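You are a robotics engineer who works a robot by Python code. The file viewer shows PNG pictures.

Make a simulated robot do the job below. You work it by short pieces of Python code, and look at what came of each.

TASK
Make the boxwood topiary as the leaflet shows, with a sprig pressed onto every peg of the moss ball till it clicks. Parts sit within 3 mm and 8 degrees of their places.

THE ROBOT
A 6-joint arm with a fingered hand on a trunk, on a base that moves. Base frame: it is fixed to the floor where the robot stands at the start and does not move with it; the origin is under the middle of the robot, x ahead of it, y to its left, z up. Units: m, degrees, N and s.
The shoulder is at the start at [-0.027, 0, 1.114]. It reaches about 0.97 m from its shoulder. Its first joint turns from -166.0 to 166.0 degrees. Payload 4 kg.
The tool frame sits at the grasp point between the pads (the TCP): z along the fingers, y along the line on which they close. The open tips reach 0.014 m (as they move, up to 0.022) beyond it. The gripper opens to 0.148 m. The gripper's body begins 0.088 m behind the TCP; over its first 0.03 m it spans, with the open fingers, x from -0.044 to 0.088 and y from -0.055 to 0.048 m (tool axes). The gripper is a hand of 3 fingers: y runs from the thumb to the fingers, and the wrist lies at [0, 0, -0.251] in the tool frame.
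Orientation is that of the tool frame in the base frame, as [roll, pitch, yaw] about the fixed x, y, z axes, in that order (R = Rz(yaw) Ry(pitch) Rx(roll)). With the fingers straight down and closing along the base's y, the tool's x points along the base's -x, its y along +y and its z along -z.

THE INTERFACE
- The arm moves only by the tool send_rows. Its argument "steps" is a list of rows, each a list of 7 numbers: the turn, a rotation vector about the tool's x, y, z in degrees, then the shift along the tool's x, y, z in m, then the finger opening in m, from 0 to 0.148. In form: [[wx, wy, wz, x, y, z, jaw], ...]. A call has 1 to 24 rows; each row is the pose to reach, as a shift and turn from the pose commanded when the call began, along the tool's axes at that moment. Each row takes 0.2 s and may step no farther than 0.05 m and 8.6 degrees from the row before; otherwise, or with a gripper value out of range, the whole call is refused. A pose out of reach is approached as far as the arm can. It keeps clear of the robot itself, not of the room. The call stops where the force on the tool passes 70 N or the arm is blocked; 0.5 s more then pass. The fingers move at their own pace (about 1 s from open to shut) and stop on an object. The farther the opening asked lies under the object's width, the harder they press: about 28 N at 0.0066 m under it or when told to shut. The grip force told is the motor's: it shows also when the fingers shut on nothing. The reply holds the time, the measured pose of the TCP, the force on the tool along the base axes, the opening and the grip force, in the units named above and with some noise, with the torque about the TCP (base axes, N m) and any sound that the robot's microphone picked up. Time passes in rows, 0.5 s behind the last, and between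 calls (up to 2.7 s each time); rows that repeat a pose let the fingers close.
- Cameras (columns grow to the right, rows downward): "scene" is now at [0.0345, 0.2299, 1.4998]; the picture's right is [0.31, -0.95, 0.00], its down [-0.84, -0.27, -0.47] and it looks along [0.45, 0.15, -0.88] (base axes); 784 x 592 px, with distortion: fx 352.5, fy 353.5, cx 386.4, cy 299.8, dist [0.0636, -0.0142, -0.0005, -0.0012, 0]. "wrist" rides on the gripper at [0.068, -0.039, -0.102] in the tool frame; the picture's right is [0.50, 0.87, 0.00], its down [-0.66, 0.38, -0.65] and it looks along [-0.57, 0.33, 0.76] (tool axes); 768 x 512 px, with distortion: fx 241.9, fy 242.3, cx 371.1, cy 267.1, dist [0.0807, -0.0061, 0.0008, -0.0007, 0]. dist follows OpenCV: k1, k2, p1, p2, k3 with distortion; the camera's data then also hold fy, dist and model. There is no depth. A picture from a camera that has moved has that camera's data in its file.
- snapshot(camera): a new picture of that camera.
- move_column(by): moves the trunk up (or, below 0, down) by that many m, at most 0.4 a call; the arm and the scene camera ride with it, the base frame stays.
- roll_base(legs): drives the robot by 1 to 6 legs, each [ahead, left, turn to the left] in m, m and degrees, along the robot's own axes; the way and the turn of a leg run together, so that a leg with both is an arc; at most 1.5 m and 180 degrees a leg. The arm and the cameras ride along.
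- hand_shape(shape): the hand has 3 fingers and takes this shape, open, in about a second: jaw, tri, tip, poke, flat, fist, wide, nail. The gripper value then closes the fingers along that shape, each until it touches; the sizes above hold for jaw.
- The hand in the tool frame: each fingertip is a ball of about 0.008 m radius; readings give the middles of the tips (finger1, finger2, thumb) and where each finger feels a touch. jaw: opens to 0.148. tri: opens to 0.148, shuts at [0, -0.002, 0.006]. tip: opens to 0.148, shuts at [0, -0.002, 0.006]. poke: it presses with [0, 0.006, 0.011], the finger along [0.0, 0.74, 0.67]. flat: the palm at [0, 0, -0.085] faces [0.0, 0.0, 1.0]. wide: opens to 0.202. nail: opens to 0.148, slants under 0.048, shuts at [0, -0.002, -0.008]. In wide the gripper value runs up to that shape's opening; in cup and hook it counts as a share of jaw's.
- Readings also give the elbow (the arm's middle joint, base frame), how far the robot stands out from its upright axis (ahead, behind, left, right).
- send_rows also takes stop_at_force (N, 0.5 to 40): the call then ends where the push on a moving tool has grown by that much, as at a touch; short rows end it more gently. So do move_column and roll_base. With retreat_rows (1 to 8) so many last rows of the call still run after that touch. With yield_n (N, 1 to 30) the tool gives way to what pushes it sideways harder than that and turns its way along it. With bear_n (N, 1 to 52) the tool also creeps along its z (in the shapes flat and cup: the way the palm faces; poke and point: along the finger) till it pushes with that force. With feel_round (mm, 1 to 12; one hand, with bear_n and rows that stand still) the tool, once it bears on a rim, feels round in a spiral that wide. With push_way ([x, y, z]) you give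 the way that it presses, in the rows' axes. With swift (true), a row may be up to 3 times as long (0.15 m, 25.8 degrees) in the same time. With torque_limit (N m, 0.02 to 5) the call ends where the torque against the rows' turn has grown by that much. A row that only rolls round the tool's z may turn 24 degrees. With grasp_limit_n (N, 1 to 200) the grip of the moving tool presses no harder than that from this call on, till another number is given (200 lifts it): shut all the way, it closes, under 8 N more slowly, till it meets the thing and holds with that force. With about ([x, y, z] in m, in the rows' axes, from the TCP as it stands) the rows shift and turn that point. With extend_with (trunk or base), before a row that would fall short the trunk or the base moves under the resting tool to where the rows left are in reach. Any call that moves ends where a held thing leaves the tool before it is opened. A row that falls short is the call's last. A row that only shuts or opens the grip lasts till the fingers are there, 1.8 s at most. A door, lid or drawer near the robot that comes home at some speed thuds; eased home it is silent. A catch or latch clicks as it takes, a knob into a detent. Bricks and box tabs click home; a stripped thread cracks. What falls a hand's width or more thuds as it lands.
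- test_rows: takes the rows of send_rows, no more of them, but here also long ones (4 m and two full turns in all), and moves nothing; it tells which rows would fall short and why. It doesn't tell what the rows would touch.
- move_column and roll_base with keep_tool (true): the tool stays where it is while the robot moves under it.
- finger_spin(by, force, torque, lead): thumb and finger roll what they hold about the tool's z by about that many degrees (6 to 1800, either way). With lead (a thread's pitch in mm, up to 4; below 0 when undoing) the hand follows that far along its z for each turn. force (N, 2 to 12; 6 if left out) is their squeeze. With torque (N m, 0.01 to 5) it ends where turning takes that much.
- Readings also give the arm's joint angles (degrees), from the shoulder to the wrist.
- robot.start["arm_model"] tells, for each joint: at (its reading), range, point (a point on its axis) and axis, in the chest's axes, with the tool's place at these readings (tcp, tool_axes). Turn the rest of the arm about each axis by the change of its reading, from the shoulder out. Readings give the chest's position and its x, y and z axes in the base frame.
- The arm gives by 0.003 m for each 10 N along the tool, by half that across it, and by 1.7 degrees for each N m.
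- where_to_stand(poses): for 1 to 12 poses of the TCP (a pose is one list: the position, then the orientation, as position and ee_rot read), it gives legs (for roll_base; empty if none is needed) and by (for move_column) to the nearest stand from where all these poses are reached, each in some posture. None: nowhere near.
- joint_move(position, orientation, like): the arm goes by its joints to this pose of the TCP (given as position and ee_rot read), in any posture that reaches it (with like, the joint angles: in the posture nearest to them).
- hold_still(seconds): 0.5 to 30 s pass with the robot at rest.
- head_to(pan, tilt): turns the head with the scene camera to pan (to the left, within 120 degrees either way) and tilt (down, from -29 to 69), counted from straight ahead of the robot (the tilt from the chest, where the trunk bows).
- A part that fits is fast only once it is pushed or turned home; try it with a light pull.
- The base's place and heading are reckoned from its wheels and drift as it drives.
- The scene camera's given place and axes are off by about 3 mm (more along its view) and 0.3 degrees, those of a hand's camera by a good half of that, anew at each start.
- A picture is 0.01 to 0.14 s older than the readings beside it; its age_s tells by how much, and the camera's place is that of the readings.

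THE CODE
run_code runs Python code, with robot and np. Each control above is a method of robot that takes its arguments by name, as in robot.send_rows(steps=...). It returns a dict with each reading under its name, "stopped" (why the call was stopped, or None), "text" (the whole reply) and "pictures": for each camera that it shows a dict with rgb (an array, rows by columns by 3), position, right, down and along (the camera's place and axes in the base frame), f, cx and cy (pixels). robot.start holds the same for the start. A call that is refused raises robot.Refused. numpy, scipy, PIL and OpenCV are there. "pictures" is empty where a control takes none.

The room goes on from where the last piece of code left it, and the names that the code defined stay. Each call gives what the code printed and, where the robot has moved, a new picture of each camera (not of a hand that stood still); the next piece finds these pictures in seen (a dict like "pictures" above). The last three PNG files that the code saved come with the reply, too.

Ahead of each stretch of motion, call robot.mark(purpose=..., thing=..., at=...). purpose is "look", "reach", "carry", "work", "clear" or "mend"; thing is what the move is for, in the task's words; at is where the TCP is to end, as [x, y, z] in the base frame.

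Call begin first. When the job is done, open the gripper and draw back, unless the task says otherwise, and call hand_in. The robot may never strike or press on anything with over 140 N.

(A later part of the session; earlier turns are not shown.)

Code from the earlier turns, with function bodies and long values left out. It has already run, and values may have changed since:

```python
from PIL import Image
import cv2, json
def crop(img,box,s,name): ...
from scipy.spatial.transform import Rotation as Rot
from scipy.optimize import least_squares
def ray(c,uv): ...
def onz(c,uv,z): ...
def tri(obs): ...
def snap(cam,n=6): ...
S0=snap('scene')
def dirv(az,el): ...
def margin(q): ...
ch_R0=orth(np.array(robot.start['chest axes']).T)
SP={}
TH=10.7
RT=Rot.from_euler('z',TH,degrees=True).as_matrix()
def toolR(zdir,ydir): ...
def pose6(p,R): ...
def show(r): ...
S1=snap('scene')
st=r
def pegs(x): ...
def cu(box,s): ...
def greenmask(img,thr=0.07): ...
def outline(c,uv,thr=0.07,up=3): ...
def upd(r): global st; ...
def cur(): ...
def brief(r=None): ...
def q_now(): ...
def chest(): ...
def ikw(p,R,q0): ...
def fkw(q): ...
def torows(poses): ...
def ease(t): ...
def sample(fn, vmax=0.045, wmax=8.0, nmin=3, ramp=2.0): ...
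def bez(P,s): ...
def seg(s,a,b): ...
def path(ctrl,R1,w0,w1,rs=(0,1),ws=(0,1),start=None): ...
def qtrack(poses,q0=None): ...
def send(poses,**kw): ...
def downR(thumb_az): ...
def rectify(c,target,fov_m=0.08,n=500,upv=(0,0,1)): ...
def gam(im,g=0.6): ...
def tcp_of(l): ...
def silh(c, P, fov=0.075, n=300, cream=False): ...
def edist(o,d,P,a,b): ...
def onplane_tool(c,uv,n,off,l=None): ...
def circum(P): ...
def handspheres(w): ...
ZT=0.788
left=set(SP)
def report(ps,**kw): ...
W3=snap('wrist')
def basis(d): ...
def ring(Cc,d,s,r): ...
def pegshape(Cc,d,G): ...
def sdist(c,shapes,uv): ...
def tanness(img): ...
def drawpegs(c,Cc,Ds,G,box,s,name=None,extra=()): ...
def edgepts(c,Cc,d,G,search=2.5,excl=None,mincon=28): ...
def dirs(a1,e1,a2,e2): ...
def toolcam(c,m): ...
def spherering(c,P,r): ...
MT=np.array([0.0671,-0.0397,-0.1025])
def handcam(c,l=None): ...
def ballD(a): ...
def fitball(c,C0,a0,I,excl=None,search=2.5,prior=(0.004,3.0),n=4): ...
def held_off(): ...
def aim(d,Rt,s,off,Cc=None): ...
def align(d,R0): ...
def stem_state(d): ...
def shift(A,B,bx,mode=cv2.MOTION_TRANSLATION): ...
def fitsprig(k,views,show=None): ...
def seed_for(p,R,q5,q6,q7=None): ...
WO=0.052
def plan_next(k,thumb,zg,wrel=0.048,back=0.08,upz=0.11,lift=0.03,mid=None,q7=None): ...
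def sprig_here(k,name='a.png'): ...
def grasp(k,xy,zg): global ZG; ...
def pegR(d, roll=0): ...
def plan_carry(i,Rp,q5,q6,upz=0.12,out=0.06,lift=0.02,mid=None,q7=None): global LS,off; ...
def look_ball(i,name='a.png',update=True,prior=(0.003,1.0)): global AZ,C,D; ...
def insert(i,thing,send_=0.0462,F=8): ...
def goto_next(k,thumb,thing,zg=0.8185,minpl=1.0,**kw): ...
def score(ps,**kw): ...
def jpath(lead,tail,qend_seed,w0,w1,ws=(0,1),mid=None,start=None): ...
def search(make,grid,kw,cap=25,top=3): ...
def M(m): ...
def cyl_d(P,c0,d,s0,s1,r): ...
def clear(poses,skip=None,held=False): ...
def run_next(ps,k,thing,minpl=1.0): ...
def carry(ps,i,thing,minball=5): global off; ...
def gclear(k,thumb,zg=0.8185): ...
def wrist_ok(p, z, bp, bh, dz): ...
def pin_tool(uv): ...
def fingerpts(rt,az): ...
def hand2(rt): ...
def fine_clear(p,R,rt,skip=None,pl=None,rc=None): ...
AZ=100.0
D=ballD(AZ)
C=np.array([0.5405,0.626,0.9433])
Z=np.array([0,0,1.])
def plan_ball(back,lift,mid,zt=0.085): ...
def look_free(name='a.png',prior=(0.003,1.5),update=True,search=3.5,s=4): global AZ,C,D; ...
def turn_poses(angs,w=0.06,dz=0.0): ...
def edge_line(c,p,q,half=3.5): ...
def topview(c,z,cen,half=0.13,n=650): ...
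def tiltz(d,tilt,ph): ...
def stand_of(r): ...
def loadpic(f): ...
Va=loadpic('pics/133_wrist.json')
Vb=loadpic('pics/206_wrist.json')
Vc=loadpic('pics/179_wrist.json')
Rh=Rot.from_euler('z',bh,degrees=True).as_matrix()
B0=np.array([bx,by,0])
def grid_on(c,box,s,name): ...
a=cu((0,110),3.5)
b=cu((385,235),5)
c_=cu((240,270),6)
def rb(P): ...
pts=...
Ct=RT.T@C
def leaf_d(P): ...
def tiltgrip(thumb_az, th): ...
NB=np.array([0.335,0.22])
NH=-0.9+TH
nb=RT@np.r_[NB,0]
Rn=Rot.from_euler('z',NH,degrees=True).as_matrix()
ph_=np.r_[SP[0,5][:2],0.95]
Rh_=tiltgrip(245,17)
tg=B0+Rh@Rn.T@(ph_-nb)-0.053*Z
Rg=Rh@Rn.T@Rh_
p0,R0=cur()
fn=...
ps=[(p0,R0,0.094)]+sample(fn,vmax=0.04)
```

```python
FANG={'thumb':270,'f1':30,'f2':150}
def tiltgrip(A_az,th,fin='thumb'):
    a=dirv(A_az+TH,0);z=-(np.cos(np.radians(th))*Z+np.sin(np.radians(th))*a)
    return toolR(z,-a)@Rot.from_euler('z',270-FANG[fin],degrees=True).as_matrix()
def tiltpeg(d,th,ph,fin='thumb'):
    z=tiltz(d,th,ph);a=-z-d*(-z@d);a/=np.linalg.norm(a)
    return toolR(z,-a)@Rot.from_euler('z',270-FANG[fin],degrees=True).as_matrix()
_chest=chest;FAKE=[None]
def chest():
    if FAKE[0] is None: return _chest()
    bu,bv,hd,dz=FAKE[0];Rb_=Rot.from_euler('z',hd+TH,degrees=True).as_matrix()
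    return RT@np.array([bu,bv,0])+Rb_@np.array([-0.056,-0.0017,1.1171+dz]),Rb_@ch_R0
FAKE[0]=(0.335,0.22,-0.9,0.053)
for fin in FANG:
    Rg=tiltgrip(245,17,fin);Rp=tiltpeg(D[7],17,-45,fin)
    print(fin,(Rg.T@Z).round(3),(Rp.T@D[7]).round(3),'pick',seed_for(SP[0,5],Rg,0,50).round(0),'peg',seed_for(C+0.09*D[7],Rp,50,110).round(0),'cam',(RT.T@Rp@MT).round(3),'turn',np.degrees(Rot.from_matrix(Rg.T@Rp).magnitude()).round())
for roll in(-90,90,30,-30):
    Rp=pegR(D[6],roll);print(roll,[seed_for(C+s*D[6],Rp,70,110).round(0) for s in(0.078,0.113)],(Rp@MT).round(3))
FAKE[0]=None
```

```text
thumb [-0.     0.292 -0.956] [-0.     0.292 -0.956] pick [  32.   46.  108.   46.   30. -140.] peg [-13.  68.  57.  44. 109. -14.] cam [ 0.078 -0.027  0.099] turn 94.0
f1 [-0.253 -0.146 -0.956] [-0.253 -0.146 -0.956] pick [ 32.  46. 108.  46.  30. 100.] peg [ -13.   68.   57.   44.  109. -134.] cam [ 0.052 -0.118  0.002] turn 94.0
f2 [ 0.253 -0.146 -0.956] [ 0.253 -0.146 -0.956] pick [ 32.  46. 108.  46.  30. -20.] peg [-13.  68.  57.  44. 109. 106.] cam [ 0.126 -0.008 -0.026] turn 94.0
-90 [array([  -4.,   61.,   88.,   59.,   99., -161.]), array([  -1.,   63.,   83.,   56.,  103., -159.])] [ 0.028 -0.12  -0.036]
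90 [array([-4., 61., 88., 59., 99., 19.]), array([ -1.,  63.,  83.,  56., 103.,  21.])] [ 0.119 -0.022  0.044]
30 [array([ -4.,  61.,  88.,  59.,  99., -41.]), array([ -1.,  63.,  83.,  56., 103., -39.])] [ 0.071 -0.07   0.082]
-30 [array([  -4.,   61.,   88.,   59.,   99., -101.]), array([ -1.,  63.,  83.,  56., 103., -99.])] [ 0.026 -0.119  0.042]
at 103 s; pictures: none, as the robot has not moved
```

```python
p0,R0=cur()
robot.mark(purpose="clear",thing="moss ball",at=[float(v) for v in p0+0.075*Z])
send([(p0,R0,0.094),(p0+0.008*Z,R0,0.094),(p0+0.022*Z,R0,0.094)]);brief()
r=upd(robot.move_column(by=0.053));print(r['text'])
```

```text
t: 104.9 | position: [0.5422, 0.6274, 1.0009] | ee_rot: [-179.9, 0.1, -19.7] | ft_force: [0.0, 0.0, -0.5] | torque: [-0.03, 0.0, -0.01] | gripper_width: 0.0951 | finger_force: 0.0 | fingertips: [[0.0469, 0.027, 0.0065], [-0.0483, 0.0271, 0.0055], [0.0001, -0.0547, 0.006]] | joint angles: [-8.3, 39.3, 0.0, 63.6, -1.1, 69.1, 144.1] | joints allow a turn about the tool's z of: [20.0, -310.0]
t: 106.2
position: [0.5427, 0.6243, 1.0516]
ee_rot: [-179.9, 0.1, -19.7]
ft_force: [1.1, -1.1, 0.6]
torque: [0.03, -0.06, -0.03]
gripper_width: 0.0951
finger_force: 0.1
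shape: jaw
fingertips: [[0.0469, 0.027, 0.0065], [-0.0483, 0.0271, 0.0055], [0.0001, -0.0547, 0.006]]
joint angles: [-8.4, 39.9, 0.0, 71.5, -0.5, 64.9, 144.1]
elbow: [0.2694, 0.4407, 1.4145]
trunk travel left (down, up): [-0.317, 0.0]
robot x, y, heading: [0.0347, 0.2866, 25.8]
stands out: [0.708, 0.26, 0.357, 0.26]
chest position: [0.0051, 0.2687, 1.1718]
chest axes: [[0.8992, 0.4326, -0.0658], [-0.4335, 0.9011, 0.0], [0.0592, 0.0285, 0.9978]]
head pan, tilt: [-20.0, 42.1]
at 106 s; pictures: scene, wrist
```

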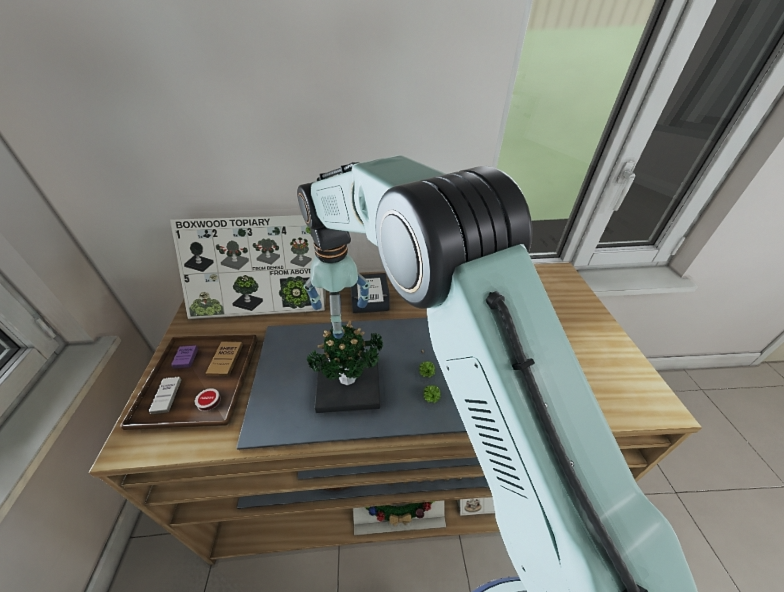

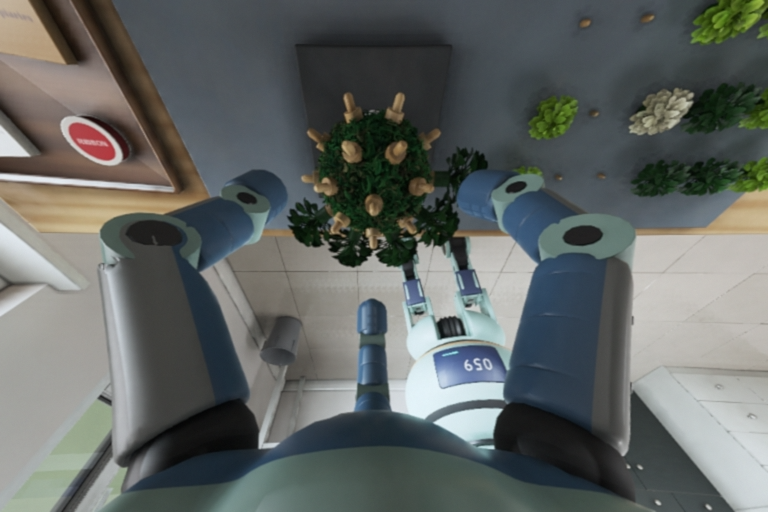

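```python
cp,cR=_chest();CHP=Rh.T@(cp-B0);CHR=Rh.T@cR;print(CHP)
def chest():
    if FAKE[0] is None: return _chest()
    bu,bv,hd=FAKE[0];Rb_=Rot.from_euler('z',hd+TH,degrees=True).as_matrix()
    return RT@np.array([bu,bv,0])+Rb_@CHP,Rb_@CHR
def wrist_ok(p,z,bp,bh=-0.9):
    Rb=Rot.from_euler('z',bh,degrees=True).as_matrix();cR=Rb@CHR;cp=Rb@CHP+[bp[0],bp[1],0]
    w=cR.T@(p-0.251*z-cp)-[0.03,0,0];zl=cR.T@z
    r=np.hypot(w[0],w[1]);L=np.linalg.norm(w);l1=np.hypot(0.038,0.3744);l2=np.hypot(0.038,0.3456)
    if L>l1+l2-0.004: return -99
    b=np.arccos(np.clip((L*L-l1*l1-l2*l2)/(2*l1*l2),-1,1));o1=np.arctan2(0.038,0.3744);o2=np.arctan2(0.038,0.3456)
    q4=b+o1+o2;th=np.arctan2(r,w[2]);q2=th-np.arctan2(l2*np.sin(b),l1+l2*np.cos(b))-o1
    fa=q2+q4;f=np.array([np.sin(fa)*w[0]/r,np.sin(fa)*w[1]/r,np.cos(fa)])
    return min(115-np.degrees(np.arccos(f@zl)),147-np.degrees(q4),118-np.degrees(q2))
for az,bvs in[(341.3,(0.1,0.15,0.2,0.25,0.3,0.35,0.45)),(17.3,(0.55,0.6,0.65,0.7,0.75,0.8))]:
  d=dirv(az,2.2)
  for bu in(0.31,0.325):
    for tilt in(15,18,21):
      row=[]
      for bv in bvs:
        m,ph=max((min(wrist_ok(Ct+s*d-0.006*tiltz(d,tilt,ph),tiltz(d,tilt,ph),(bu,bv)) for s in(0.068,0.098)),ph) for ph in range(-90,91,10))
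        row.append((bv,round(float(m),1),ph))
      print(az,bu,tilt,row)
for az,el in[(305.3,2.2),(53.3,2.2),(89.3,2.2),(76.4,46),(25,46),(333.6,46),(282,46),(128,46),(231,46),(179,46)]:
    d=dirv(az,el);print(az,el,[(bv,round(float(min(wrist_ok(Ct+s*d,-d,(0.32,bv)) for s in(0.078,0.113))))) for bv in(0.2,0.3,0.4,0.5,0.6,0.7,0.8)])
Hn=handcam(snap('wrist',3));crop(gam(Hn['rgb'],0.9),(385,225,525,435),5,'b.png')
```

```text
[-0.0344 -0.0032  1.1718]
341.3 0.31 15 [(0.1, -99.0, 90), (0.15, -0.5, -50), (0.2, -0.3, -50), (0.25, -0.7, -40), (0.3, -1.5, -40), (0.35, -2.7, -30), (0.45, -6.6, -20)]
341.3 0.31 18 [(0.1, 3.5, -60), (0.15, 4.1, -50), (0.2, 3.9, -50), (0.25, 3.3, -40), (0.3, 2.4, -40), (0.35, 1.0, -30), (0.45, -2.9, -20)]
341.3 0.31 21 [(0.1, 8.2, -50), (0.15, 8.4, -50), (0.2, 7.9, -40), (0.25, 7.3, -40), (0.3, 6.1, -40), (0.35, 4.8, -30), (0.45, 0.8, -20)]
341.3 0.325 15 [(0.1, 2.0, -60), (0.15, 2.7, -50), (0.2, 2.6, -40), (0.25, 2.2, -40), (0.3, 1.4, -40), (0.35, 0.3, -30), (0.45, -3.3, -20)]
341.3 0.325 18 [(0.1, 6.6, -50), (0.15, 6.8, -50), (0.2, 6.6, -40), (0.25, 6.0, -40), (0.3, 5.0, -40), (0.35, 3.9, -30), (0.45, 0.2, -20)]
341.3 0.325 21 [(0.1, 11.0, -50), (0.15, 10.8, -50), (0.2, 10.5, -40), (0.25, 9.7, -40), (0.3, 8.7, -30), (0.35, 7.4, -30), (0.45, 3.8, -20)]
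17.3 0.31 15 [(0.55, -9.2, 20), (0.6, -6.8, 30), (0.65, -4.9, 30), (0.7, -3.5, 40), (0.75, -2.5, 40), (0.8, -2.1, 40)]
17.3 0.31 18 [(0.55, -5.4, 20), (0.6, -3.1, 20), (0.65, -1.1, 30), (0.7, 0.3, 30), (0.75, 1.4, 40), (0.8, 2.1, 40)]
17.3 0.31 21 [(0.55, -1.6, 20), (0.6, 0.7, 20), (0.65, 2.6, 30), (0.7, 4.1, 30), (0.75, 5.3, 40), (0.8, 6.1, 40)]
17.3 0.325 15 [(0.55, -5.6, 20), (0.6, -3.4, 20), (0.65, -1.7, 30), (0.7, -0.4, 30), (0.75, 0.5, 40), (0.8, 1.0, 40)]
17.3 0.325 18 [(0.55, -2.1, 20), (0.6, 0.1, 20), (0.65, 1.9, 30), (0.7, 3.2, 30), (0.75, 4.2, 40), (0.8, 4.9, 40)]
17.3 0.325 21 [(0.55, 1.5, 20), (0.6, 3.7, 20), (0.65, 5.4, 30), (0.7, 6.9, 30), (0.75, 7.9, 40), (0.8, 8.7, 40)]
305.3 2.2 [(0.2, 14), (0.3, 10), (0.4, 3), (0.5, -5), (0.6, -19), (0.7, -99), (0.8, -99)]
53.3 2.2 [(0.2, -99), (0.3, -99), (0.4, -29), (0.5, -10), (0.6, 0), (0.7, 7), (0.8, 12)]
89.3 2.2 [(0.2, -99), (0.3, -18), (0.4, 0), (0.5, 11), (0.6, 20), (0.7, 26), (0.8, 22)]
76.4 46 [(0.2, 6), (0.3, 21), (0.4, 32), (0.5, 33), (0.6, 24), (0.7, 20), (0.8, 20)]
25 46 [(0.2, -1), (0.3, 11), (0.4, 18), (0.5, 23), (0.6, 26), (0.7, 28), (0.8, 29)]
333.6 46 [(0.2, 30), (0.3, 30), (0.4, 28), (0.5, 25), (0.6, 20), (0.7, 14), (0.8, 4)]
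282 46 [(0.2, 21), (0.3, 18), (0.4, 21), (0.5, 28), (0.6, 35), (0.7, 26), (0.8, 13)]
128 46 [(0.2, 38), (0.3, 30), (0.4, 14), (0.5, 0), (0.6, -11), (0.7, -16), (0.8, -13)]
231 46 [(0.2, -11), (0.3, -17), (0.4, -14), (0.5, -5), (0.6, 8), (0.7, 23), (0.8, 42)]
179 46 [(0.2, 10), (0.3, -7), (0.4, -21), (0.5, -31), (0.6, -27), (0.7, -14), (0.8, 2)]
at 106 s; pictures: b.png
```

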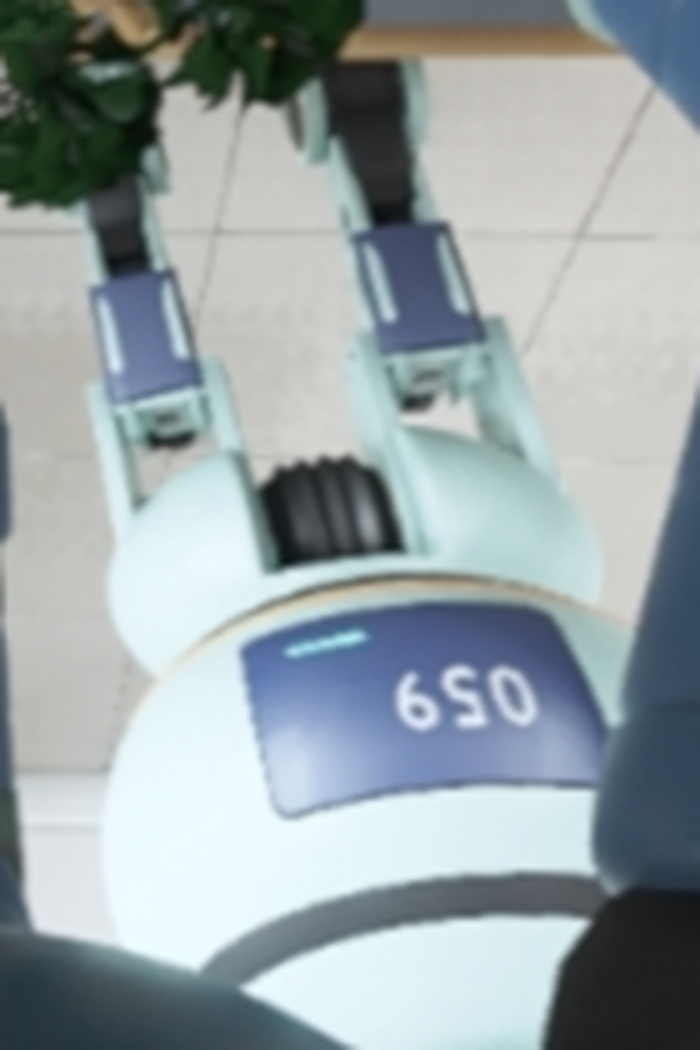

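```python
GT=np.array([-0.0007,0.0022,0.006]);TILT=18
def tilt_target(xy,Rg,h0=0.813): return np.r_[xy,h0]-Rg@GT
def fine_loose(p,R,rt,skip):
    H=hand2(rt);P=H[:,:3]@R.T+p;r=H[:,3]
    f=lambda k:(cyl_d(P,np.r_[SP[k][:2],0],Z,0.801,0.824,0.0197)-r).min()
    return round(min(f(k) for k in left if k!=skip)*1000,1),round(f(skip)*1000,1),round(((P[:,2]-r).min()-ZT)*1000,1)
k=(2,4)
for A in(170,180,190):
    Rg=tiltgrip(A,TILT);tg=tilt_target(SP[k][:2],Rg);print(A,[tuple(map(float,fine_loose(tg+dz*Z,Rg,0.0335,k))) for dz in(0,0.01,0.02,0.036)])
Rg=tiltgrip(180,TILT);tg=tilt_target(SP[k][:2],Rg)+0.036*Z
p0,R0=cur()
fn=jpath([(p0+0.01*Z,R0),(p0+0.02*Z-0.06*RT[:,1],R0)],[(tg+0.15*Z,Rg),(tg+0.05*Z,Rg),(tg,Rg)],seed_for(tg,Rg,0,30),0.094,WO,ws=(0.2,0.9))
ps=sample(fn,vmax=0.045,wmax=8.3,ramp=1.5);report(ps,skip=k)
```

```text
170 [(-3.1, 4.3, 6.5), (1.7, 4.8, 16.5), (8.4, 6.8, 26.5), (23.2, 12.5, 42.5)]
180 [(-2.1, 4.3, 6.5), (2.6, 4.8, 16.5), (9.4, 6.8, 26.5), (23.7, 12.5, 42.5)]
190 [(-4.8, 4.3, 6.5), (-0.3, 4.8, 16.5), (7.4, 6.8, 26.5), (22.7, 12.5, 42.5)]
[[ -7  38  73   0  65 140   0  47  77 252 254]
 [ -4  36  77   1  63 130   0  41  77 240 253]
 [ -1  34  82   3  60 118   0  40  75 227 249]
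 [  3  32  86   5  57 105   0  46  73 216 244]
 [  6  31  90   7  54  93   0  60  69 204 238]
 [  9  30  93   9  51  80   0  79  71 194 230]
 [ 13  29  96  12  48  67   0 102  84 185 221]
 [ 16  28  99  14  45  53   0 128 104 177 212]
 [ 20  28 102  17  42  40   0 155 130 174 202]
 [ 23  28 105  20  39  26   0 184 158 162 192]
 [ 27  28 107  23  35  12   0 211 187 148 182]
 [ 30  29 109  26  32  -2   0 226 204 136 172]
 [ 33  30 111  30  28 -16   0 242 219 124 159]
 [ 35  31 112  34  25 -31   0 259 234 105 141]
 [ 37  33 113  40  21 -47   0 278 251  85 120]
 [ 39  37 113  47  16 -64   0 297 269  63  92]
 [ 39  41 113  57  12 -79   0 306 278  40  59]
 [ 39  43 112  64  11 -86   0 306 278  23  42]]
at 106 s; pictures: none, as the robot has not moved
```

```python
k=(2,3)
for A in(90,100,110):
    Rg=tiltgrip(A,TILT);tg=tilt_target(SP[k][:2],Rg);print(A,[tuple(map(float,fine_loose(tg+dz*Z,Rg,0.0335,k))) for dz in(0,0.01,0.02,0.036)])
Rg=tiltgrip(102,TILT);tg=tilt_target(SP[k][:2],Rg)+0.036*Z
p0,R0=cur()
fn=jpath([(p0+0.01*Z-0.02*RT[:,1],R0),(p0+0.03*Z-0.14*RT[:,1],R0)],[(tg+0.15*Z,Rg),(tg+0.05*Z,Rg),(tg,Rg)],seed_for(tg,Rg,-30,40),0.094,WO,ws=(0.2,0.9))
ps=sample(fn,vmax=0.042);report(ps,skip=k)
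cl=clear(ps,skip=k);assert cl[:,:2].min()>25
robot.mark(purpose="reach",thing="dark sprig for the right rear peg",at=[float(v) for v in tg-0.036*Z])
send(ps);brief()
new,Hc=sprig_here(k)
```

```text
90 [(14.1, 4.3, 6.5), (17.6, 4.8, 16.5), (22.4, 6.8, 26.5), (32.9, 12.5, 42.5)]
100 [(12.2, 4.3, 6.5), (15.3, 4.8, 16.5), (20.4, 6.8, 26.5), (30.9, 12.5, 42.5)]
110 [(11.4, 4.3, 6.5), (13.0, 4.8, 16.5), (16.8, 6.8, 26.5), (28.3, 12.5, 42.5)]
[[ -7  39  73   0  65 143   0  46  76 252 253]
 [ -5  37  75  -1  64 140   0  43  80 243 256]
 [ -2  35  80  -3  62 135   0  44  79 230 254]
 [  0  33  84  -5  60 130   0  54  69 220 247]
 [  3  31  89  -7  57 125   0  73  63 208 238]
 [  6  30  93 -11  54 120   0  97  76 194 225]
 [  8  30  96 -14  50 115   0 116  96 175 210]
 [ 11  30 100 -18  46 111   0 138 113 156 192]
 [ 14  31 103 -22  42 108   0 164 137 138 171]
 [ 17  33 105 -26  38 105   0 191 164 121 146]
 [ 19  36 107 -31  33 103   0 197 170  96 116]
 [ 21  40 107 -36  29 105   0 203 176  64  81]
 [ 21  43 107 -39  26 107   0 204 179  41  55]
 [ 21  45 106 -40  25 109   0 204 179  30  42]]
t: 109.4 | position: [0.5447, 0.2484, 0.8553] | ee_rot: [161.7, 0.4, 22.3] | ft_force: [-0.8, 0.4, -1.5] | torque: [-0.01, -0.02, -0.02] | gripper_width: 0.0521 | finger_force: 0.0 | fingertips: [[0.0299, 0.0163, 0.0057], [-0.0292, 0.017, 0.006], [-0.0004, -0.0347, 0.0057]] | joint angles: [20.9, 44.7, 0.0, 106.6, -40.4, 25.3, 109.4] | joints allow a turn about the tool's z of: [60.0, -280.0]
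(2, 3) moved [ 0.1 -0.3] [66]
at 109 s; pictures: scene, wrist, a.png
```

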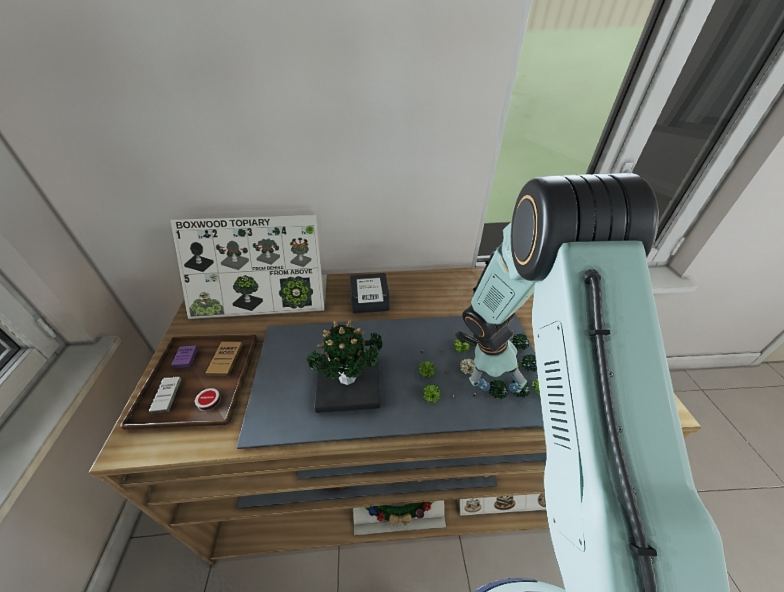

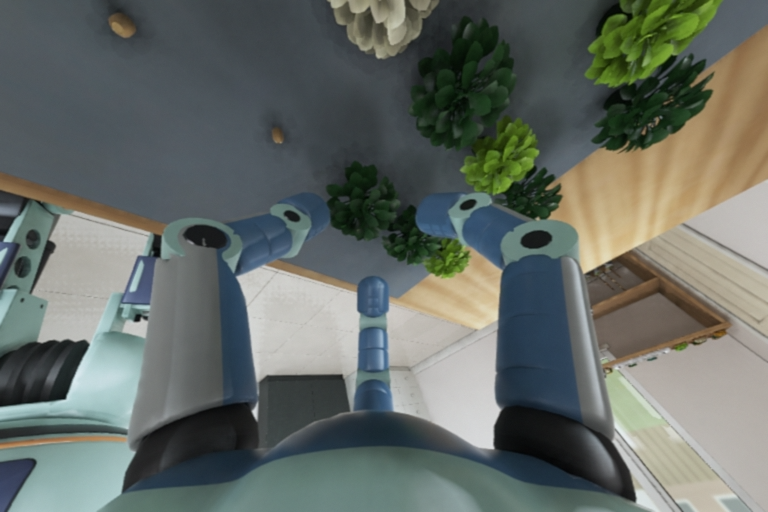

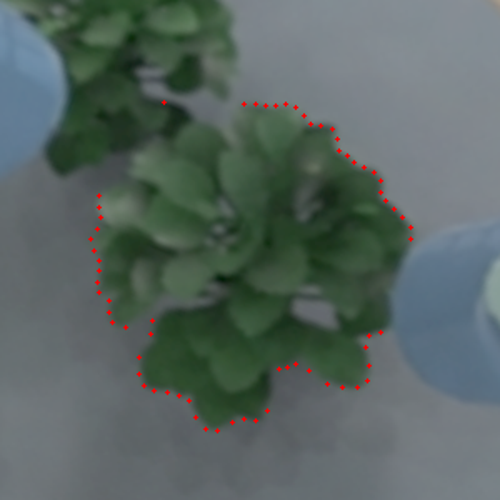

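```python
def tgrasp(k,xy,Rg):
    global Wref,lref,Wcl
    p0,R0=cur();tg=tilt_target(xy,Rg)
    send([(np.r_[tg[:2],p0[2]+(tg[2]-p0[2])*f],Rg,WO) for f in(0.3,0.65,0.9,1.0)]);brief()
    Wref=snap('wrist',6);lref=st
    upd(robot.send_rows(steps=[[0,0,0,0,0,0,0.0]],grasp_limit_n=5));brief();left.discard(k)
    Wcl=snap('wrist',6)
    p,Rr=cur();print('tips',[(p+Rr@np.array(t)-np.r_[xy,0]).round(4).tolist() for t in st['fingertips']]);print('touch',[(p+Rr@np.array(t)-np.r_[xy,0]).round(4).tolist() for t in st['touch']])
def pair(A,B,name='b.png',box=(315,185,440,300)):
    two=np.hstack([gam(c['rgb'],0.5)[box[1]:box[3],box[0]:box[2]] for c in(A,B)])
    im=np.array(Image.fromarray(two).resize((1500,690),Image.BICUBIC))
    for x in range(0,1500,75): im[::4,x]=(255,0,0)
    for y in range(0,690,75): im[y,::4]=(255,0,0)
    Image.fromarray(im).save(name)
xy7=new;tgrasp(k,new,Rg);pair(Wref,Wcl)
```

```text
t: 110.4 | position: [0.5471, 0.2478, 0.8183] | ee_rot: [162.0, -0.3, 22.7] | ft_force: [0.3, 0.0, 0.6] | torque: [-0.01, 0.02, -0.01] | gripper_width: 0.0521 | finger_force: 0.0 | fingertips: [[0.0299, 0.0163, 0.0057], [-0.0292, 0.017, 0.006], [-0.0004, -0.0347, 0.0057]] | joint angles: [21.2, 49.6, 0.0, 105.1, -45.7, 21.9, 114.6] | joints allow a turn about the tool's z of: [60.0, -280.0]
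t: 111.6 | position: [0.5469, 0.2476, 0.8185] | ee_rot: [162.0, -0.4, 22.8] | ft_force: [-0.6, 0.2, 0.2] | mean force: [0.07, 0.23, 0.19] | torque: [0.02, -0.01, 0.04] | gripper_width: 0.0374 | finger_force: 4.9 | fingertips: [[0.0217, 0.0132, 0.0048], [-0.023, 0.0128, 0.0056], [0.0005, -0.0248, 0.0049]] | touch: [[0.0173, 0.0113, 0.0037], [-0.0178, 0.0105, 0.005], [-0.0004, -0.0185, 0.0071]] | joint angles: [21.2, 49.5, 0.0, 105.2, -45.7, 21.9, 114.6] | joints allow a turn about the tool's z of: [60.0, -280.0]
tips [[0.0245, 0.0008, 0.8182], [-0.0168, -0.0164, 0.817], [-0.009, 0.0259, 0.8062]]
touch [[0.0196, 0.0011, 0.8186], [-0.0129, -0.0122, 0.8169], [-0.0072, 0.0194, 0.806]]
at 112 s; pictures: scene, wrist, b.png
```

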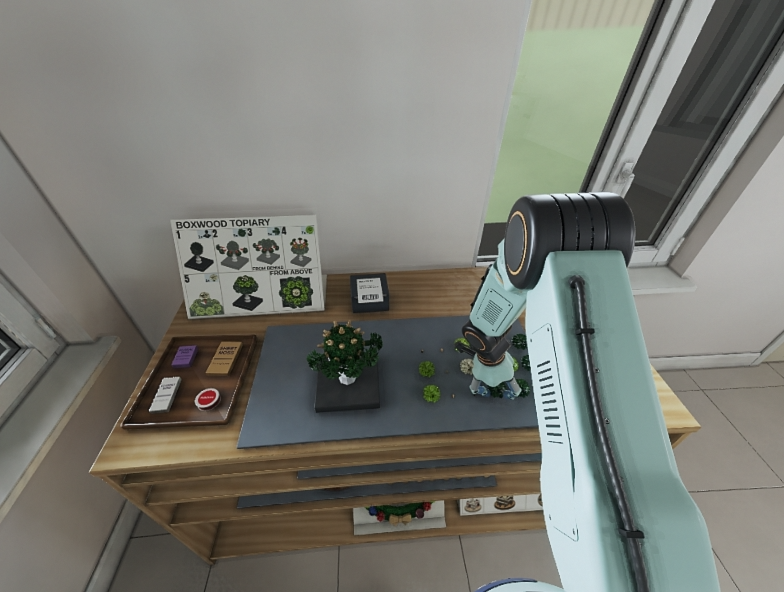

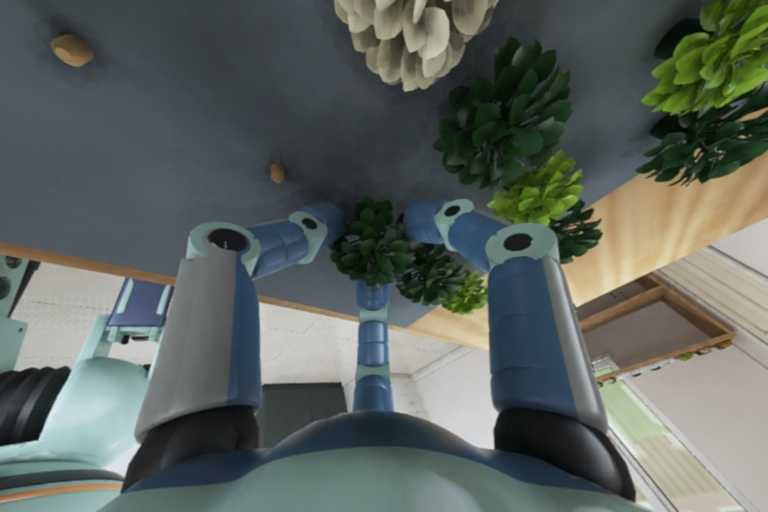

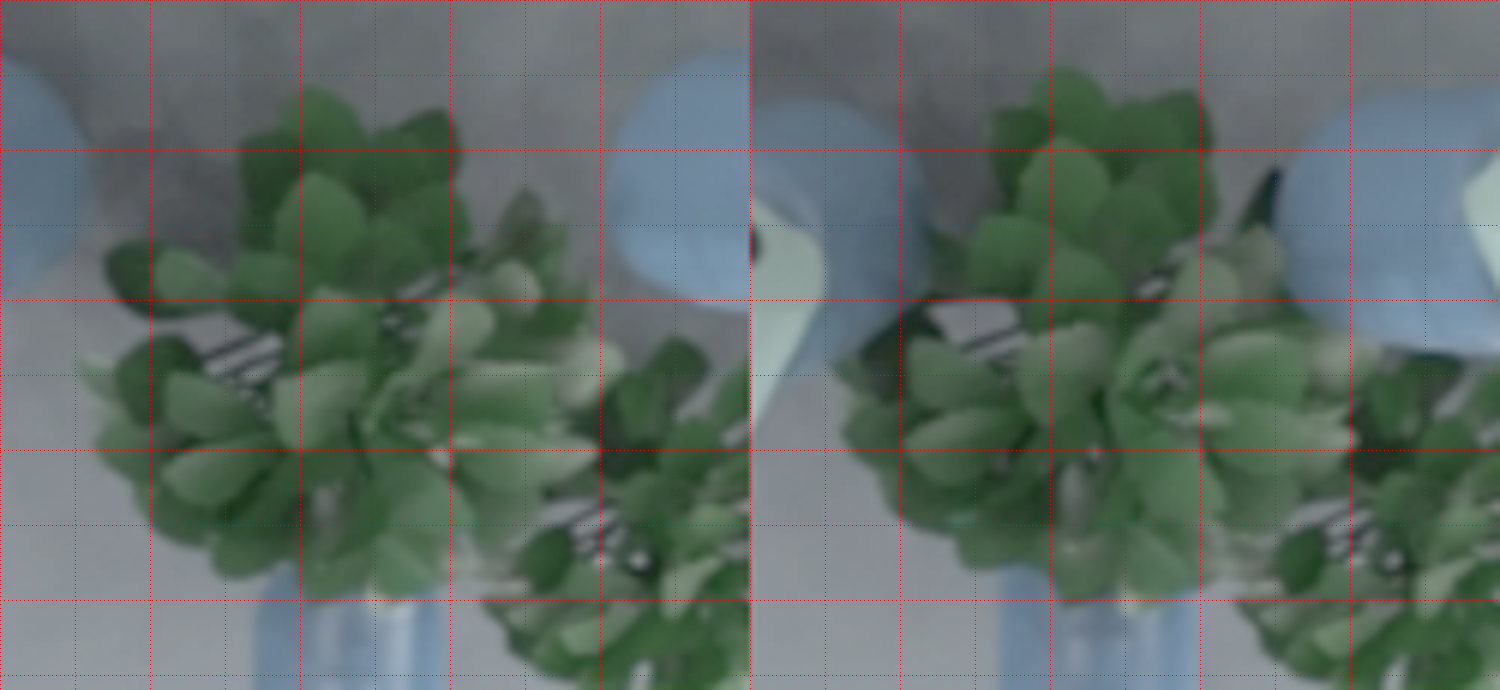

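```python
def prep(im):
    g=np.log(im.astype(np.float32)[...,1]+8);g=cv2.GaussianBlur(g,(0,0),1.2)-cv2.GaussianBlur(g,(0,0),14)
    s=np.sqrt(cv2.GaussianBlur(g*g,(0,0),18))+0.03;return np.clip(128+50*g/s,0,255).astype(np.uint8)
def gmask(im):
    f=cv2.GaussianBlur(im.astype(np.float32),(0,0),2);return ((f[...,1]-0.5*(f[...,0]+f[...,2]))/(f.sum(2)/3+25)>0.085)&(f[...,1]>f[...,2])
def track(a,b,pts,win=37):
    A,B=prep(a),prep(b);P=pts.astype(np.float32).reshape(-1,1,2)
    q,s,_=cv2.calcOpticalFlowPyrLK(A,B,P,None,winSize=(win,win),maxLevel=2);r_,s2,_=cv2.calcOpticalFlowPyrLK(B,A,q,None,winSize=(win,win),maxLevel=2)
    q=q.reshape(-1,2);ok=(s.ravel()>0)&(s2.ravel()>0)&(np.linalg.norm(r_.reshape(-1,2)-pts,axis=1)<1.5)
    h=win//2;nc=np.array([cv2.matchTemplate(cv2.getRectSubPix(A,(win,win),tuple(map(float,u))),cv2.getRectSubPix(B,(win,win),tuple(map(float,v))),cv2.TM_CCOEFF_NORMED)[0,0] for u,v in zip(pts,q)])
    return q,ok&(nc>0.6)
def build_model(Href,Hhov,xy,lref):
    cen=np.r_[xy,0.812];a,Ta,Ua=rectify(Href,cen,0.064,384);b,Tb,Ub=rectify(Hhov,cen,0.064,384)
    m=gmask(a);yy,xx=np.mgrid[:384,:384];m&=np.hypot(xx-191.5,yy-191.5)<140
    pts=cv2.goodFeaturesToTrack(prep(a),250,0.01,9,mask=m.astype(np.uint8),blockSize=11).reshape(-1,2)
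    q,ok=track(a,b,pts);P3=[];keep=[]
    for u,v,o in zip(pts,q,ok):
        if not o: continue
        P,e=tri([(Href,Ua(*u)),(Hhov,Ub(*v))]);P3.append(np.r_[P,e[0]]);keep.append(u)
    P3=np.array(P3);keep=np.array(keep);e=P3[:,3:]-np.median(P3[:,3:],0);ok=(np.linalg.norm(e,axis=1)<0.5)&(np.linalg.norm(P3[:,:3]-cen,axis=1)<0.03)
    print('model',ok.sum(),'of',len(pts),'median res',np.median(P3[:,3:],0),'z pct',np.percentile(P3[ok,2],[5,50,95]))
    uv=np.array([Ua(*u) for u in keep[ok]]);dd=ray(Href,uv);P=Href['position']+dd*np.linalg.norm(P3[ok,:3]-Href['position'],axis=1)[:,None]
    p,Rr=tcp_of(lref)
    return dict(P=(P-p)@Rr,uv=uv,rgb=Href['rgb'],cen=Rr.T@(cen-p),stem=Rr.T@(np.r_[xy,0.7889]-p),ax=Rr.T@Z)
def held_pose(Mo,Wn,name='a.png'):
    t0=toolcam(dict(Wn,rgb=Mo['rgb']),MT);t1=toolcam(Wn,MT)
    a,Ta,Ua=rectify(t0,Mo['cen'],0.064,384,upv=(0,0,-1));b,Tb,Ub=rectify(t1,Mo['cen'],0.064,384,upv=(0,0,-1))
    pts=Ta(Mo['P']);q,ok=track(a,b,pts);ok&=gmask(b)[np.clip(q[:,1].astype(int),0,383),np.clip(q[:,0].astype(int),0,383)]
    P=Mo['P'][ok];c0=Mo['cen'];T=lambda x,P:(P-c0)@Rot.from_rotvec(x[:3]).as_matrix().T+c0+x[3:]
    vd=c0-MT;vd/=np.linalg.norm(vd)
    f=least_squares(lambda x:np.r_[(Ta(T(x,P))-q[ok]).ravel(),x[3:]@vd/0.0003],np.zeros(6),loss='cauchy',f_scale=1.5,x_scale=[0.03]*3+[0.001]*3)
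    stem=T(f.x,Mo['stem'][None])[0];ax=Rot.from_rotvec(f.x[:3]).as_matrix()@Mo['ax'];e=np.linalg.norm(f.fun[:-1].reshape(-1,2),axis=1)
    print('tracked',ok.sum(),'med err',np.median(e).round(2),'rot',np.degrees(f.x[:3]).round(1),'shift',(f.x[3:]*1000).round(1),'stem',(stem*1000).round(1),'axis',ax.round(3),'slant',np.degrees(np.arccos(-ax[2])).round(1))
    im=np.hstack([gam(a,0.5),gam(b,0.5)]).copy()
    for u,v,w in zip(pts[ok],q[ok],e):
        cv2.line(im,tuple(u.astype(int).tolist()),tuple(v.astype(int).tolist()),(255,0,0),1);cv2.circle(im,(int(v[0])+384,int(v[1])),2,(255,255,0) if w<2.5 else (255,0,0),1)
    Image.fromarray(im).resize((1344,672)).save(name)
    return stem,ax
Mo=build_model(handcam(Wref,lref),Hc,xy7,lref);print('ref stem',Mo['stem'],Mo['ax'])
stem,ax=held_pose(Mo,Wcl)
```

```text
model 64 of 196 median res [ 0.4 -0.1] z pct [0.8089 0.8225 0.8292]
ref stem [-0.0016 -0.0039  0.0296] [ 0.0052  0.309  -0.951 ]
tracked 48 med err 1.45 rot [-3.6 -3.1 -1.3] shift [ 2.7 -1.3 -2.4] stem [-0.2 -3.8 27.6] axis [ 0.063  0.249 -0.966] slant 14.9
at 112 s; pictures: a.png
```

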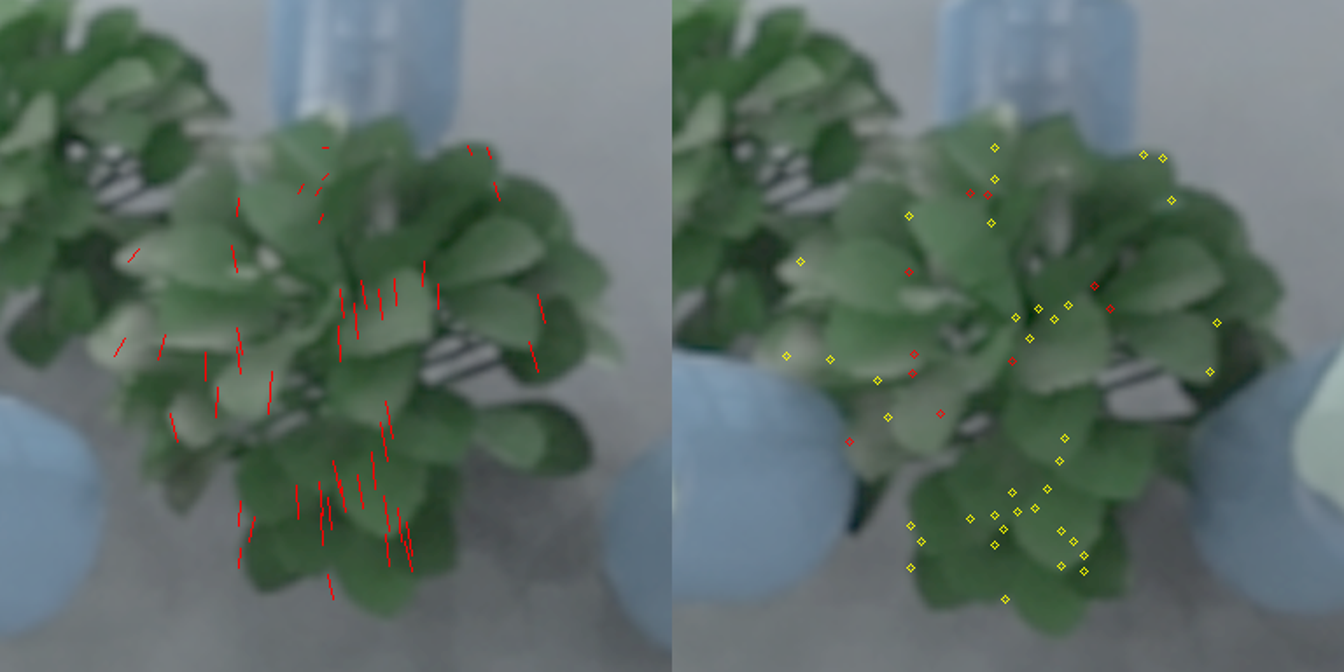

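```python
def held_pose(Mo,Wn,name='a.png',l=None):
    l=l or st
    t0=toolcam(dict(Wn,rgb=Mo['rgb']),MT);t1=toolcam(Wn,MT)
    a,Ta,Ua=rectify(t0,Mo['cen'],0.064,384,upv=(0,0,-1));b,Tb,Ub=rectify(t1,Mo['cen'],0.064,384,upv=(0,0,-1))
    pts=Ta(Mo['P']);q,ok=track(a,b,pts);ok&=gmask(b)[np.clip(q[:,1].astype(int),0,383),np.clip(q[:,0].astype(int),0,383)]
    P=Mo['P'][ok];c0=Mo['cen'];T=lambda x,P:(P-c0)@Rot.from_rotvec(x[:3]).as_matrix().T+c0+x[3:6]
    tips=np.array(l['fingertips']);tou=np.array(l['touch'])
    def res(x):
        s=T(x,Mo['stem'][None])[0];ax=Rot.from_rotvec(x[:3]).as_matrix()@Mo['ax']
        dt=np.linalg.norm(np.cross(tips-s,ax),axis=1);du=np.linalg.norm(np.cross(tou-s,ax),axis=1)
        return np.r_[(Ta(T(x,P))-q[ok]).ravel()/2.0,(dt-dt.mean())/0.0004,(du-du.mean())/0.0005]
    f=least_squares(res,np.zeros(6),loss='soft_l1',f_scale=1.0,x_scale=[0.03]*3+[0.001]*3)
    stem=T(f.x,Mo['stem'][None])[0];ax=Rot.from_rotvec(f.x[:3]).as_matrix()@Mo['ax'];e=2*np.linalg.norm(f.fun[:-6].reshape(-1,2),axis=1)
    print('tracked',ok.sum(),'med err',np.median(e).round(2),'tips',f.fun[-6:].round(1),'rot',np.degrees(f.x[:3]).round(1),'shift',(f.x[3:]*1000).round(1),'stem',(stem*1000).round(1),'axis',ax.round(3),'slant',np.degrees(np.arccos(-ax[2])).round(1))
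    im=np.hstack([gam(a,0.5),gam(b,0.5)]).copy()
    for u,v,w in zip(pts[ok],q[ok],e):
        cv2.line(im,tuple(u.astype(int).tolist()),tuple(v.astype(int).tolist()),(255,0,0),1);cv2.circle(im,(int(v[0])+384,int(v[1])),2,(255,255,0) if w<2.5 else (255,0,0),1)
    if name: Image.fromarray(im).resize((1152,576)).save(name)
    return stem,ax
stem,ax=held_pose(Mo,Wcl,None)
# pins seen in this picture give the grid more exactly
Hr=handcam(Wref,lref)
for kk,uv in(((2,2),(277.5,173)),((1,1),(72,50))):
    print(kk,onz(Hr,uv,0.791)[:2]-SP[kk][:2])
```

```text
tracked 48 med err 1.4 tips [-5.2  2.7  2.5 -2.5  2.3  0.2] rot [-3.5 -3.6 -1.2] shift [ 2.4 -1.2 -2. ] stem [-0.7 -3.8 27.9] axis [ 0.072  0.249 -0.966] slant 15.0
(2, 2) [-0.0005 -0.0002]
(1, 1) [-0.0746 -0.0121]
at 112 s; pictures: none, as the robot has not moved
```

```python
def held_pose(Mo,Wn,name='a.png',l=None):
    l=l or st
    t0=toolcam(dict(Wn,rgb=Mo['rgb']),MT);t1=toolcam(Wn,MT)
    a,Ta,Ua=rectify(t0,Mo['cen'],0.064,384,upv=(0,0,-1));b,Tb,Ub=rectify(t1,Mo['cen'],0.064,384,upv=(0,0,-1))
    pts=Ta(Mo['P']);q,ok=track(a,b,pts);ok&=gmask(b)[np.clip(q[:,1].astype(int),0,383),np.clip(q[:,0].astype(int),0,383)]
    P=Mo['P'][ok];c0=Mo['cen'];T=lambda x,P:(P-c0)@Rot.from_rotvec(x[:3]).as_matrix().T+c0+x[3:6]
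    f=least_squares(lambda x:np.r_[(Ta(T(x,P))-q[ok]).ravel()/1.5,x[3:]/0.002],np.zeros(6),loss='soft_l1',x_scale=[0.03]*3+[0.001]*3)
    s0=T(f.x,Mo['stem'][None])[0];ax=Rot.from_rotvec(f.x[:3]).as_matrix()@Mo['ax'];e=1.5*np.linalg.norm(f.fun[:-3].reshape(-1,2),axis=1)
    e1,e2=basis(ax);Bm=np.array([e1,e2]).T
    c2=0.6*circum(np.array(l['fingertips'])@Bm)[0]+0.4*circum(np.array(l['touch'])@Bm)[0];stem=Bm@c2+ax*(s0@ax)
    print('tracked',ok.sum(),'err',np.median(e).round(2),'rot',np.degrees(f.x[:3]).round(1),'shift',(f.x[3:]*1000).round(1),'stem(img)',(s0*1000).round(1),'stem',(stem*1000).round(1),'axis',ax.round(3),'slant',np.degrees(np.arccos(-ax[2])).round(1),'r',circum(np.array(l['touch'])@Bm)[1].round(4))
    im=np.hstack([gam(a,0.5),gam(b,0.5)]).copy()
    for u,v,w in zip(pts[ok],q[ok],e):
        cv2.line(im,tuple(u.astype(int).tolist()),tuple(v.astype(int).tolist()),(255,0,0),1);cv2.circle(im,(int(v[0])+384,int(v[1])),2,(255,255,0) if w<2.5 else (255,0,0),1)
    if name: Image.fromarray(im).resize((1152,576)).save(name)
    return stem,ax
held_pose(Mo,Wcl,None)
for uv in[(60,232),(560,234),(700,232)]: print('edge',RT.T@onz(Hn,uv,0.786))
for uv in[(20,246),(140,273),(330,316)]: print('edge',RT.T@onz(Hr,uv,0.786))
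p0,R0=cur();tg=RT@np.array([0.585,0.24,0.94])
ps=[(p0+0.008*Z,R0,0.0)]+sample(path([p0+0.06*Z,p0+0.12*Z,tg],R0,0,0),vmax=0.04)
print(clear(ps,held=True).min(0))
robot.mark(purpose="carry",thing="dark sprig for the right rear peg",at=[float(v) for v in C+0.078*D[7]])
send(ps,grasp_limit_n=15);brief()
Wl=snap('wrist',6);stem,ax=held_pose(Mo,Wl)
```

```text
tracked 48 err 1.43 rot [-3.6 -3.3 -1.3] shift [ 2.6 -1.3 -2.3] stem(img) [-0.4 -3.8 27.7] stem [-2.1 -4.3 27.4] axis [ 0.067  0.248 -0.967] slant 14.9 r 0.0194
edge [0.4885 1.0266 0.786 ]
edge [0.483 0.189 0.786]
edge [ 0.4821 -0.0194  0.786 ]
edge [0.4922 0.256  0.786 ]
edge [0.4895 0.2202 0.786 ]
edge [0.4822 0.0901 0.786 ]
[123.7691  98.4933  16.8858  10.5283]
t: 113.7 | position: [0.5311, 0.3433, 0.9405] | ee_rot: [162.1, -0.5, 22.8] | ft_force: [-0.6, 0.0, 0.3] | torque: [0.01, -0.03, 0.0] | gripper_width: 0.0367 | finger_force: 15.1 | fingertips: [[0.0217, 0.0132, 0.0048], [-0.0218, 0.0123, 0.0057], [0.0001, -0.0236, 0.0049]] | touch: [[0.017, 0.011, 0.004], [-0.0172, 0.0106, 0.0055], [-0.0009, -0.0193, 0.0064]] | joint angles: [10.0, 33.9, 0.0, 107.9, -30.3, 35.7, 107.9] | joints allow a turn about the tool's z of: [60.0, -280.0]
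tracked 32 err 1.7 rot [-5.2 -2.8 -0.6] shift [ 2.6 -0.9 -2.6] stem(img) [-0.2 -2.8 27.6] stem [-1.3 -3.8 27.3] axis [ 0.055  0.221 -0.974] slant 13.2 r 0.0195
at 114 s; pictures: scene, wrist, a.png
```

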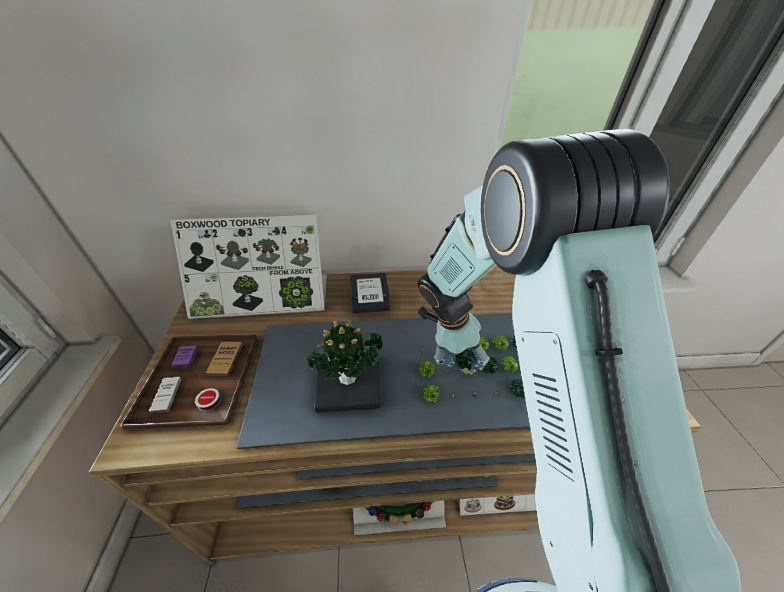

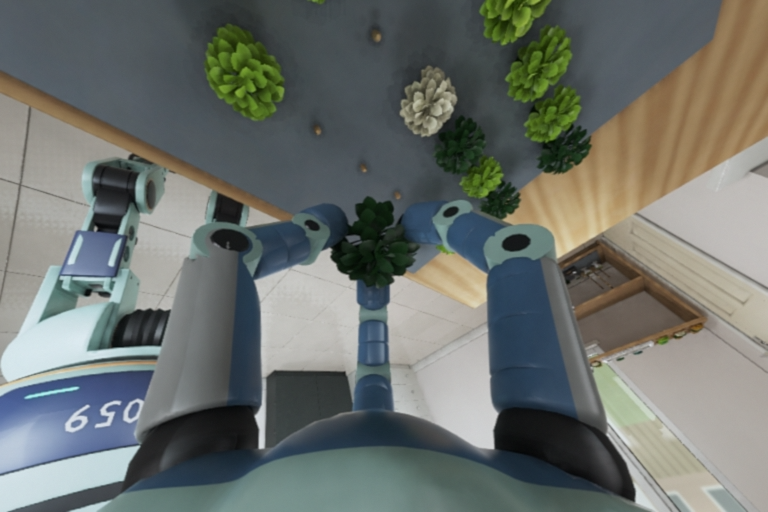

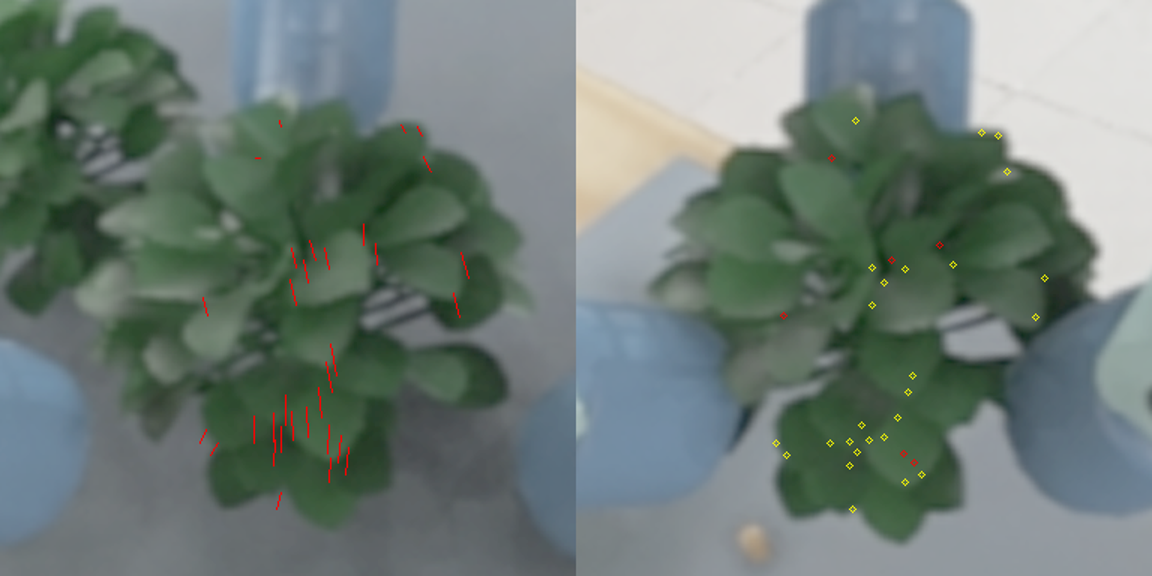

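```python
Hl=handcam(Wl);crop(gam(Wl['rgb'],0.8),(0,130,280,480),3.4,'a.png')
def ony(c,uv,y):
    o=Rh.T@(c['position']-B0);d=Rh.T@ray(c,uv);return o+d*(y-o[1])/d[1]
print('inner disc',[ony(Hl,(151,190),y).round(3) for y in(0.045,0.055)],'outer',[ony(Hl,(90,183),y).round(3) for y in(0.13,0.14)])
print('plate',ony(Hl,(126,237),0.06),ony(Hl,(78,232),0.122))
print('table edge',[ (RT.T@onz(Hl,uv,0.786)).round(3) for uv in[(20,90),(120,145),(230,197)]],[ (RT.T@onz(Hl,uv,0.76)).round(3) for uv in[(20,105),(120,153)]])
print('screen',tri([(Hl,(150,387)),(Hn,cu((385,225),5)(540,610))]),)
for bu in(0.32,0.33,0.34):
    d=dirv(341.3,2.2)
    print(bu,[(tilt,)+max((round(float(min(wrist_ok(Ct+s*d-0.006*tiltz(d,tilt,ph),tiltz(d,tilt,ph),(bu,bv)) for s in(0.068,0.09))),1),ph,bv) for ph in range(-90,0,5) for bv in(0.1,0.15,0.2,0.25)) for tilt in(12,13,14,16)])
```

```text
inner disc [array([0.095, 0.045, 0.407]), array([0.064, 0.055, 0.364])] outer [array([0.084, 0.13 , 0.415]), array([0.064, 0.14 , 0.389])]
plate [0.0513 0.06   0.5222] [0.043  0.122  0.5175]
table edge [array([0.489, 0.393, 0.786]), array([0.483, 0.352, 0.786]), array([0.481, 0.279, 0.786])] [array([0.462, 0.4  , 0.76 ]), array([0.459, 0.354, 0.76 ])]
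screen (array([0.216 , 0.3133, 0.8767]), [array([-0.4, -1.6]), array([0.6, 0.8])])
0.32 [(12, -0.8, -45, 0.2), (13, 0.5, -45, 0.2), (14, 1.8, -40, 0.2), (16, 4.6, -50, 0.15)]
0.33 [(12, 1.1, -45, 0.2), (13, 2.4, -45, 0.2), (14, 3.6, -40, 0.2), (16, 6.3, -45, 0.15)]
0.34 [(12, 2.8, -40, 0.2), (13, 4.1, -40, 0.2), (14, 5.4, -45, 0.15), (16, 8.0, -45, 0.15)]
at 114 s; pictures: a.png
```

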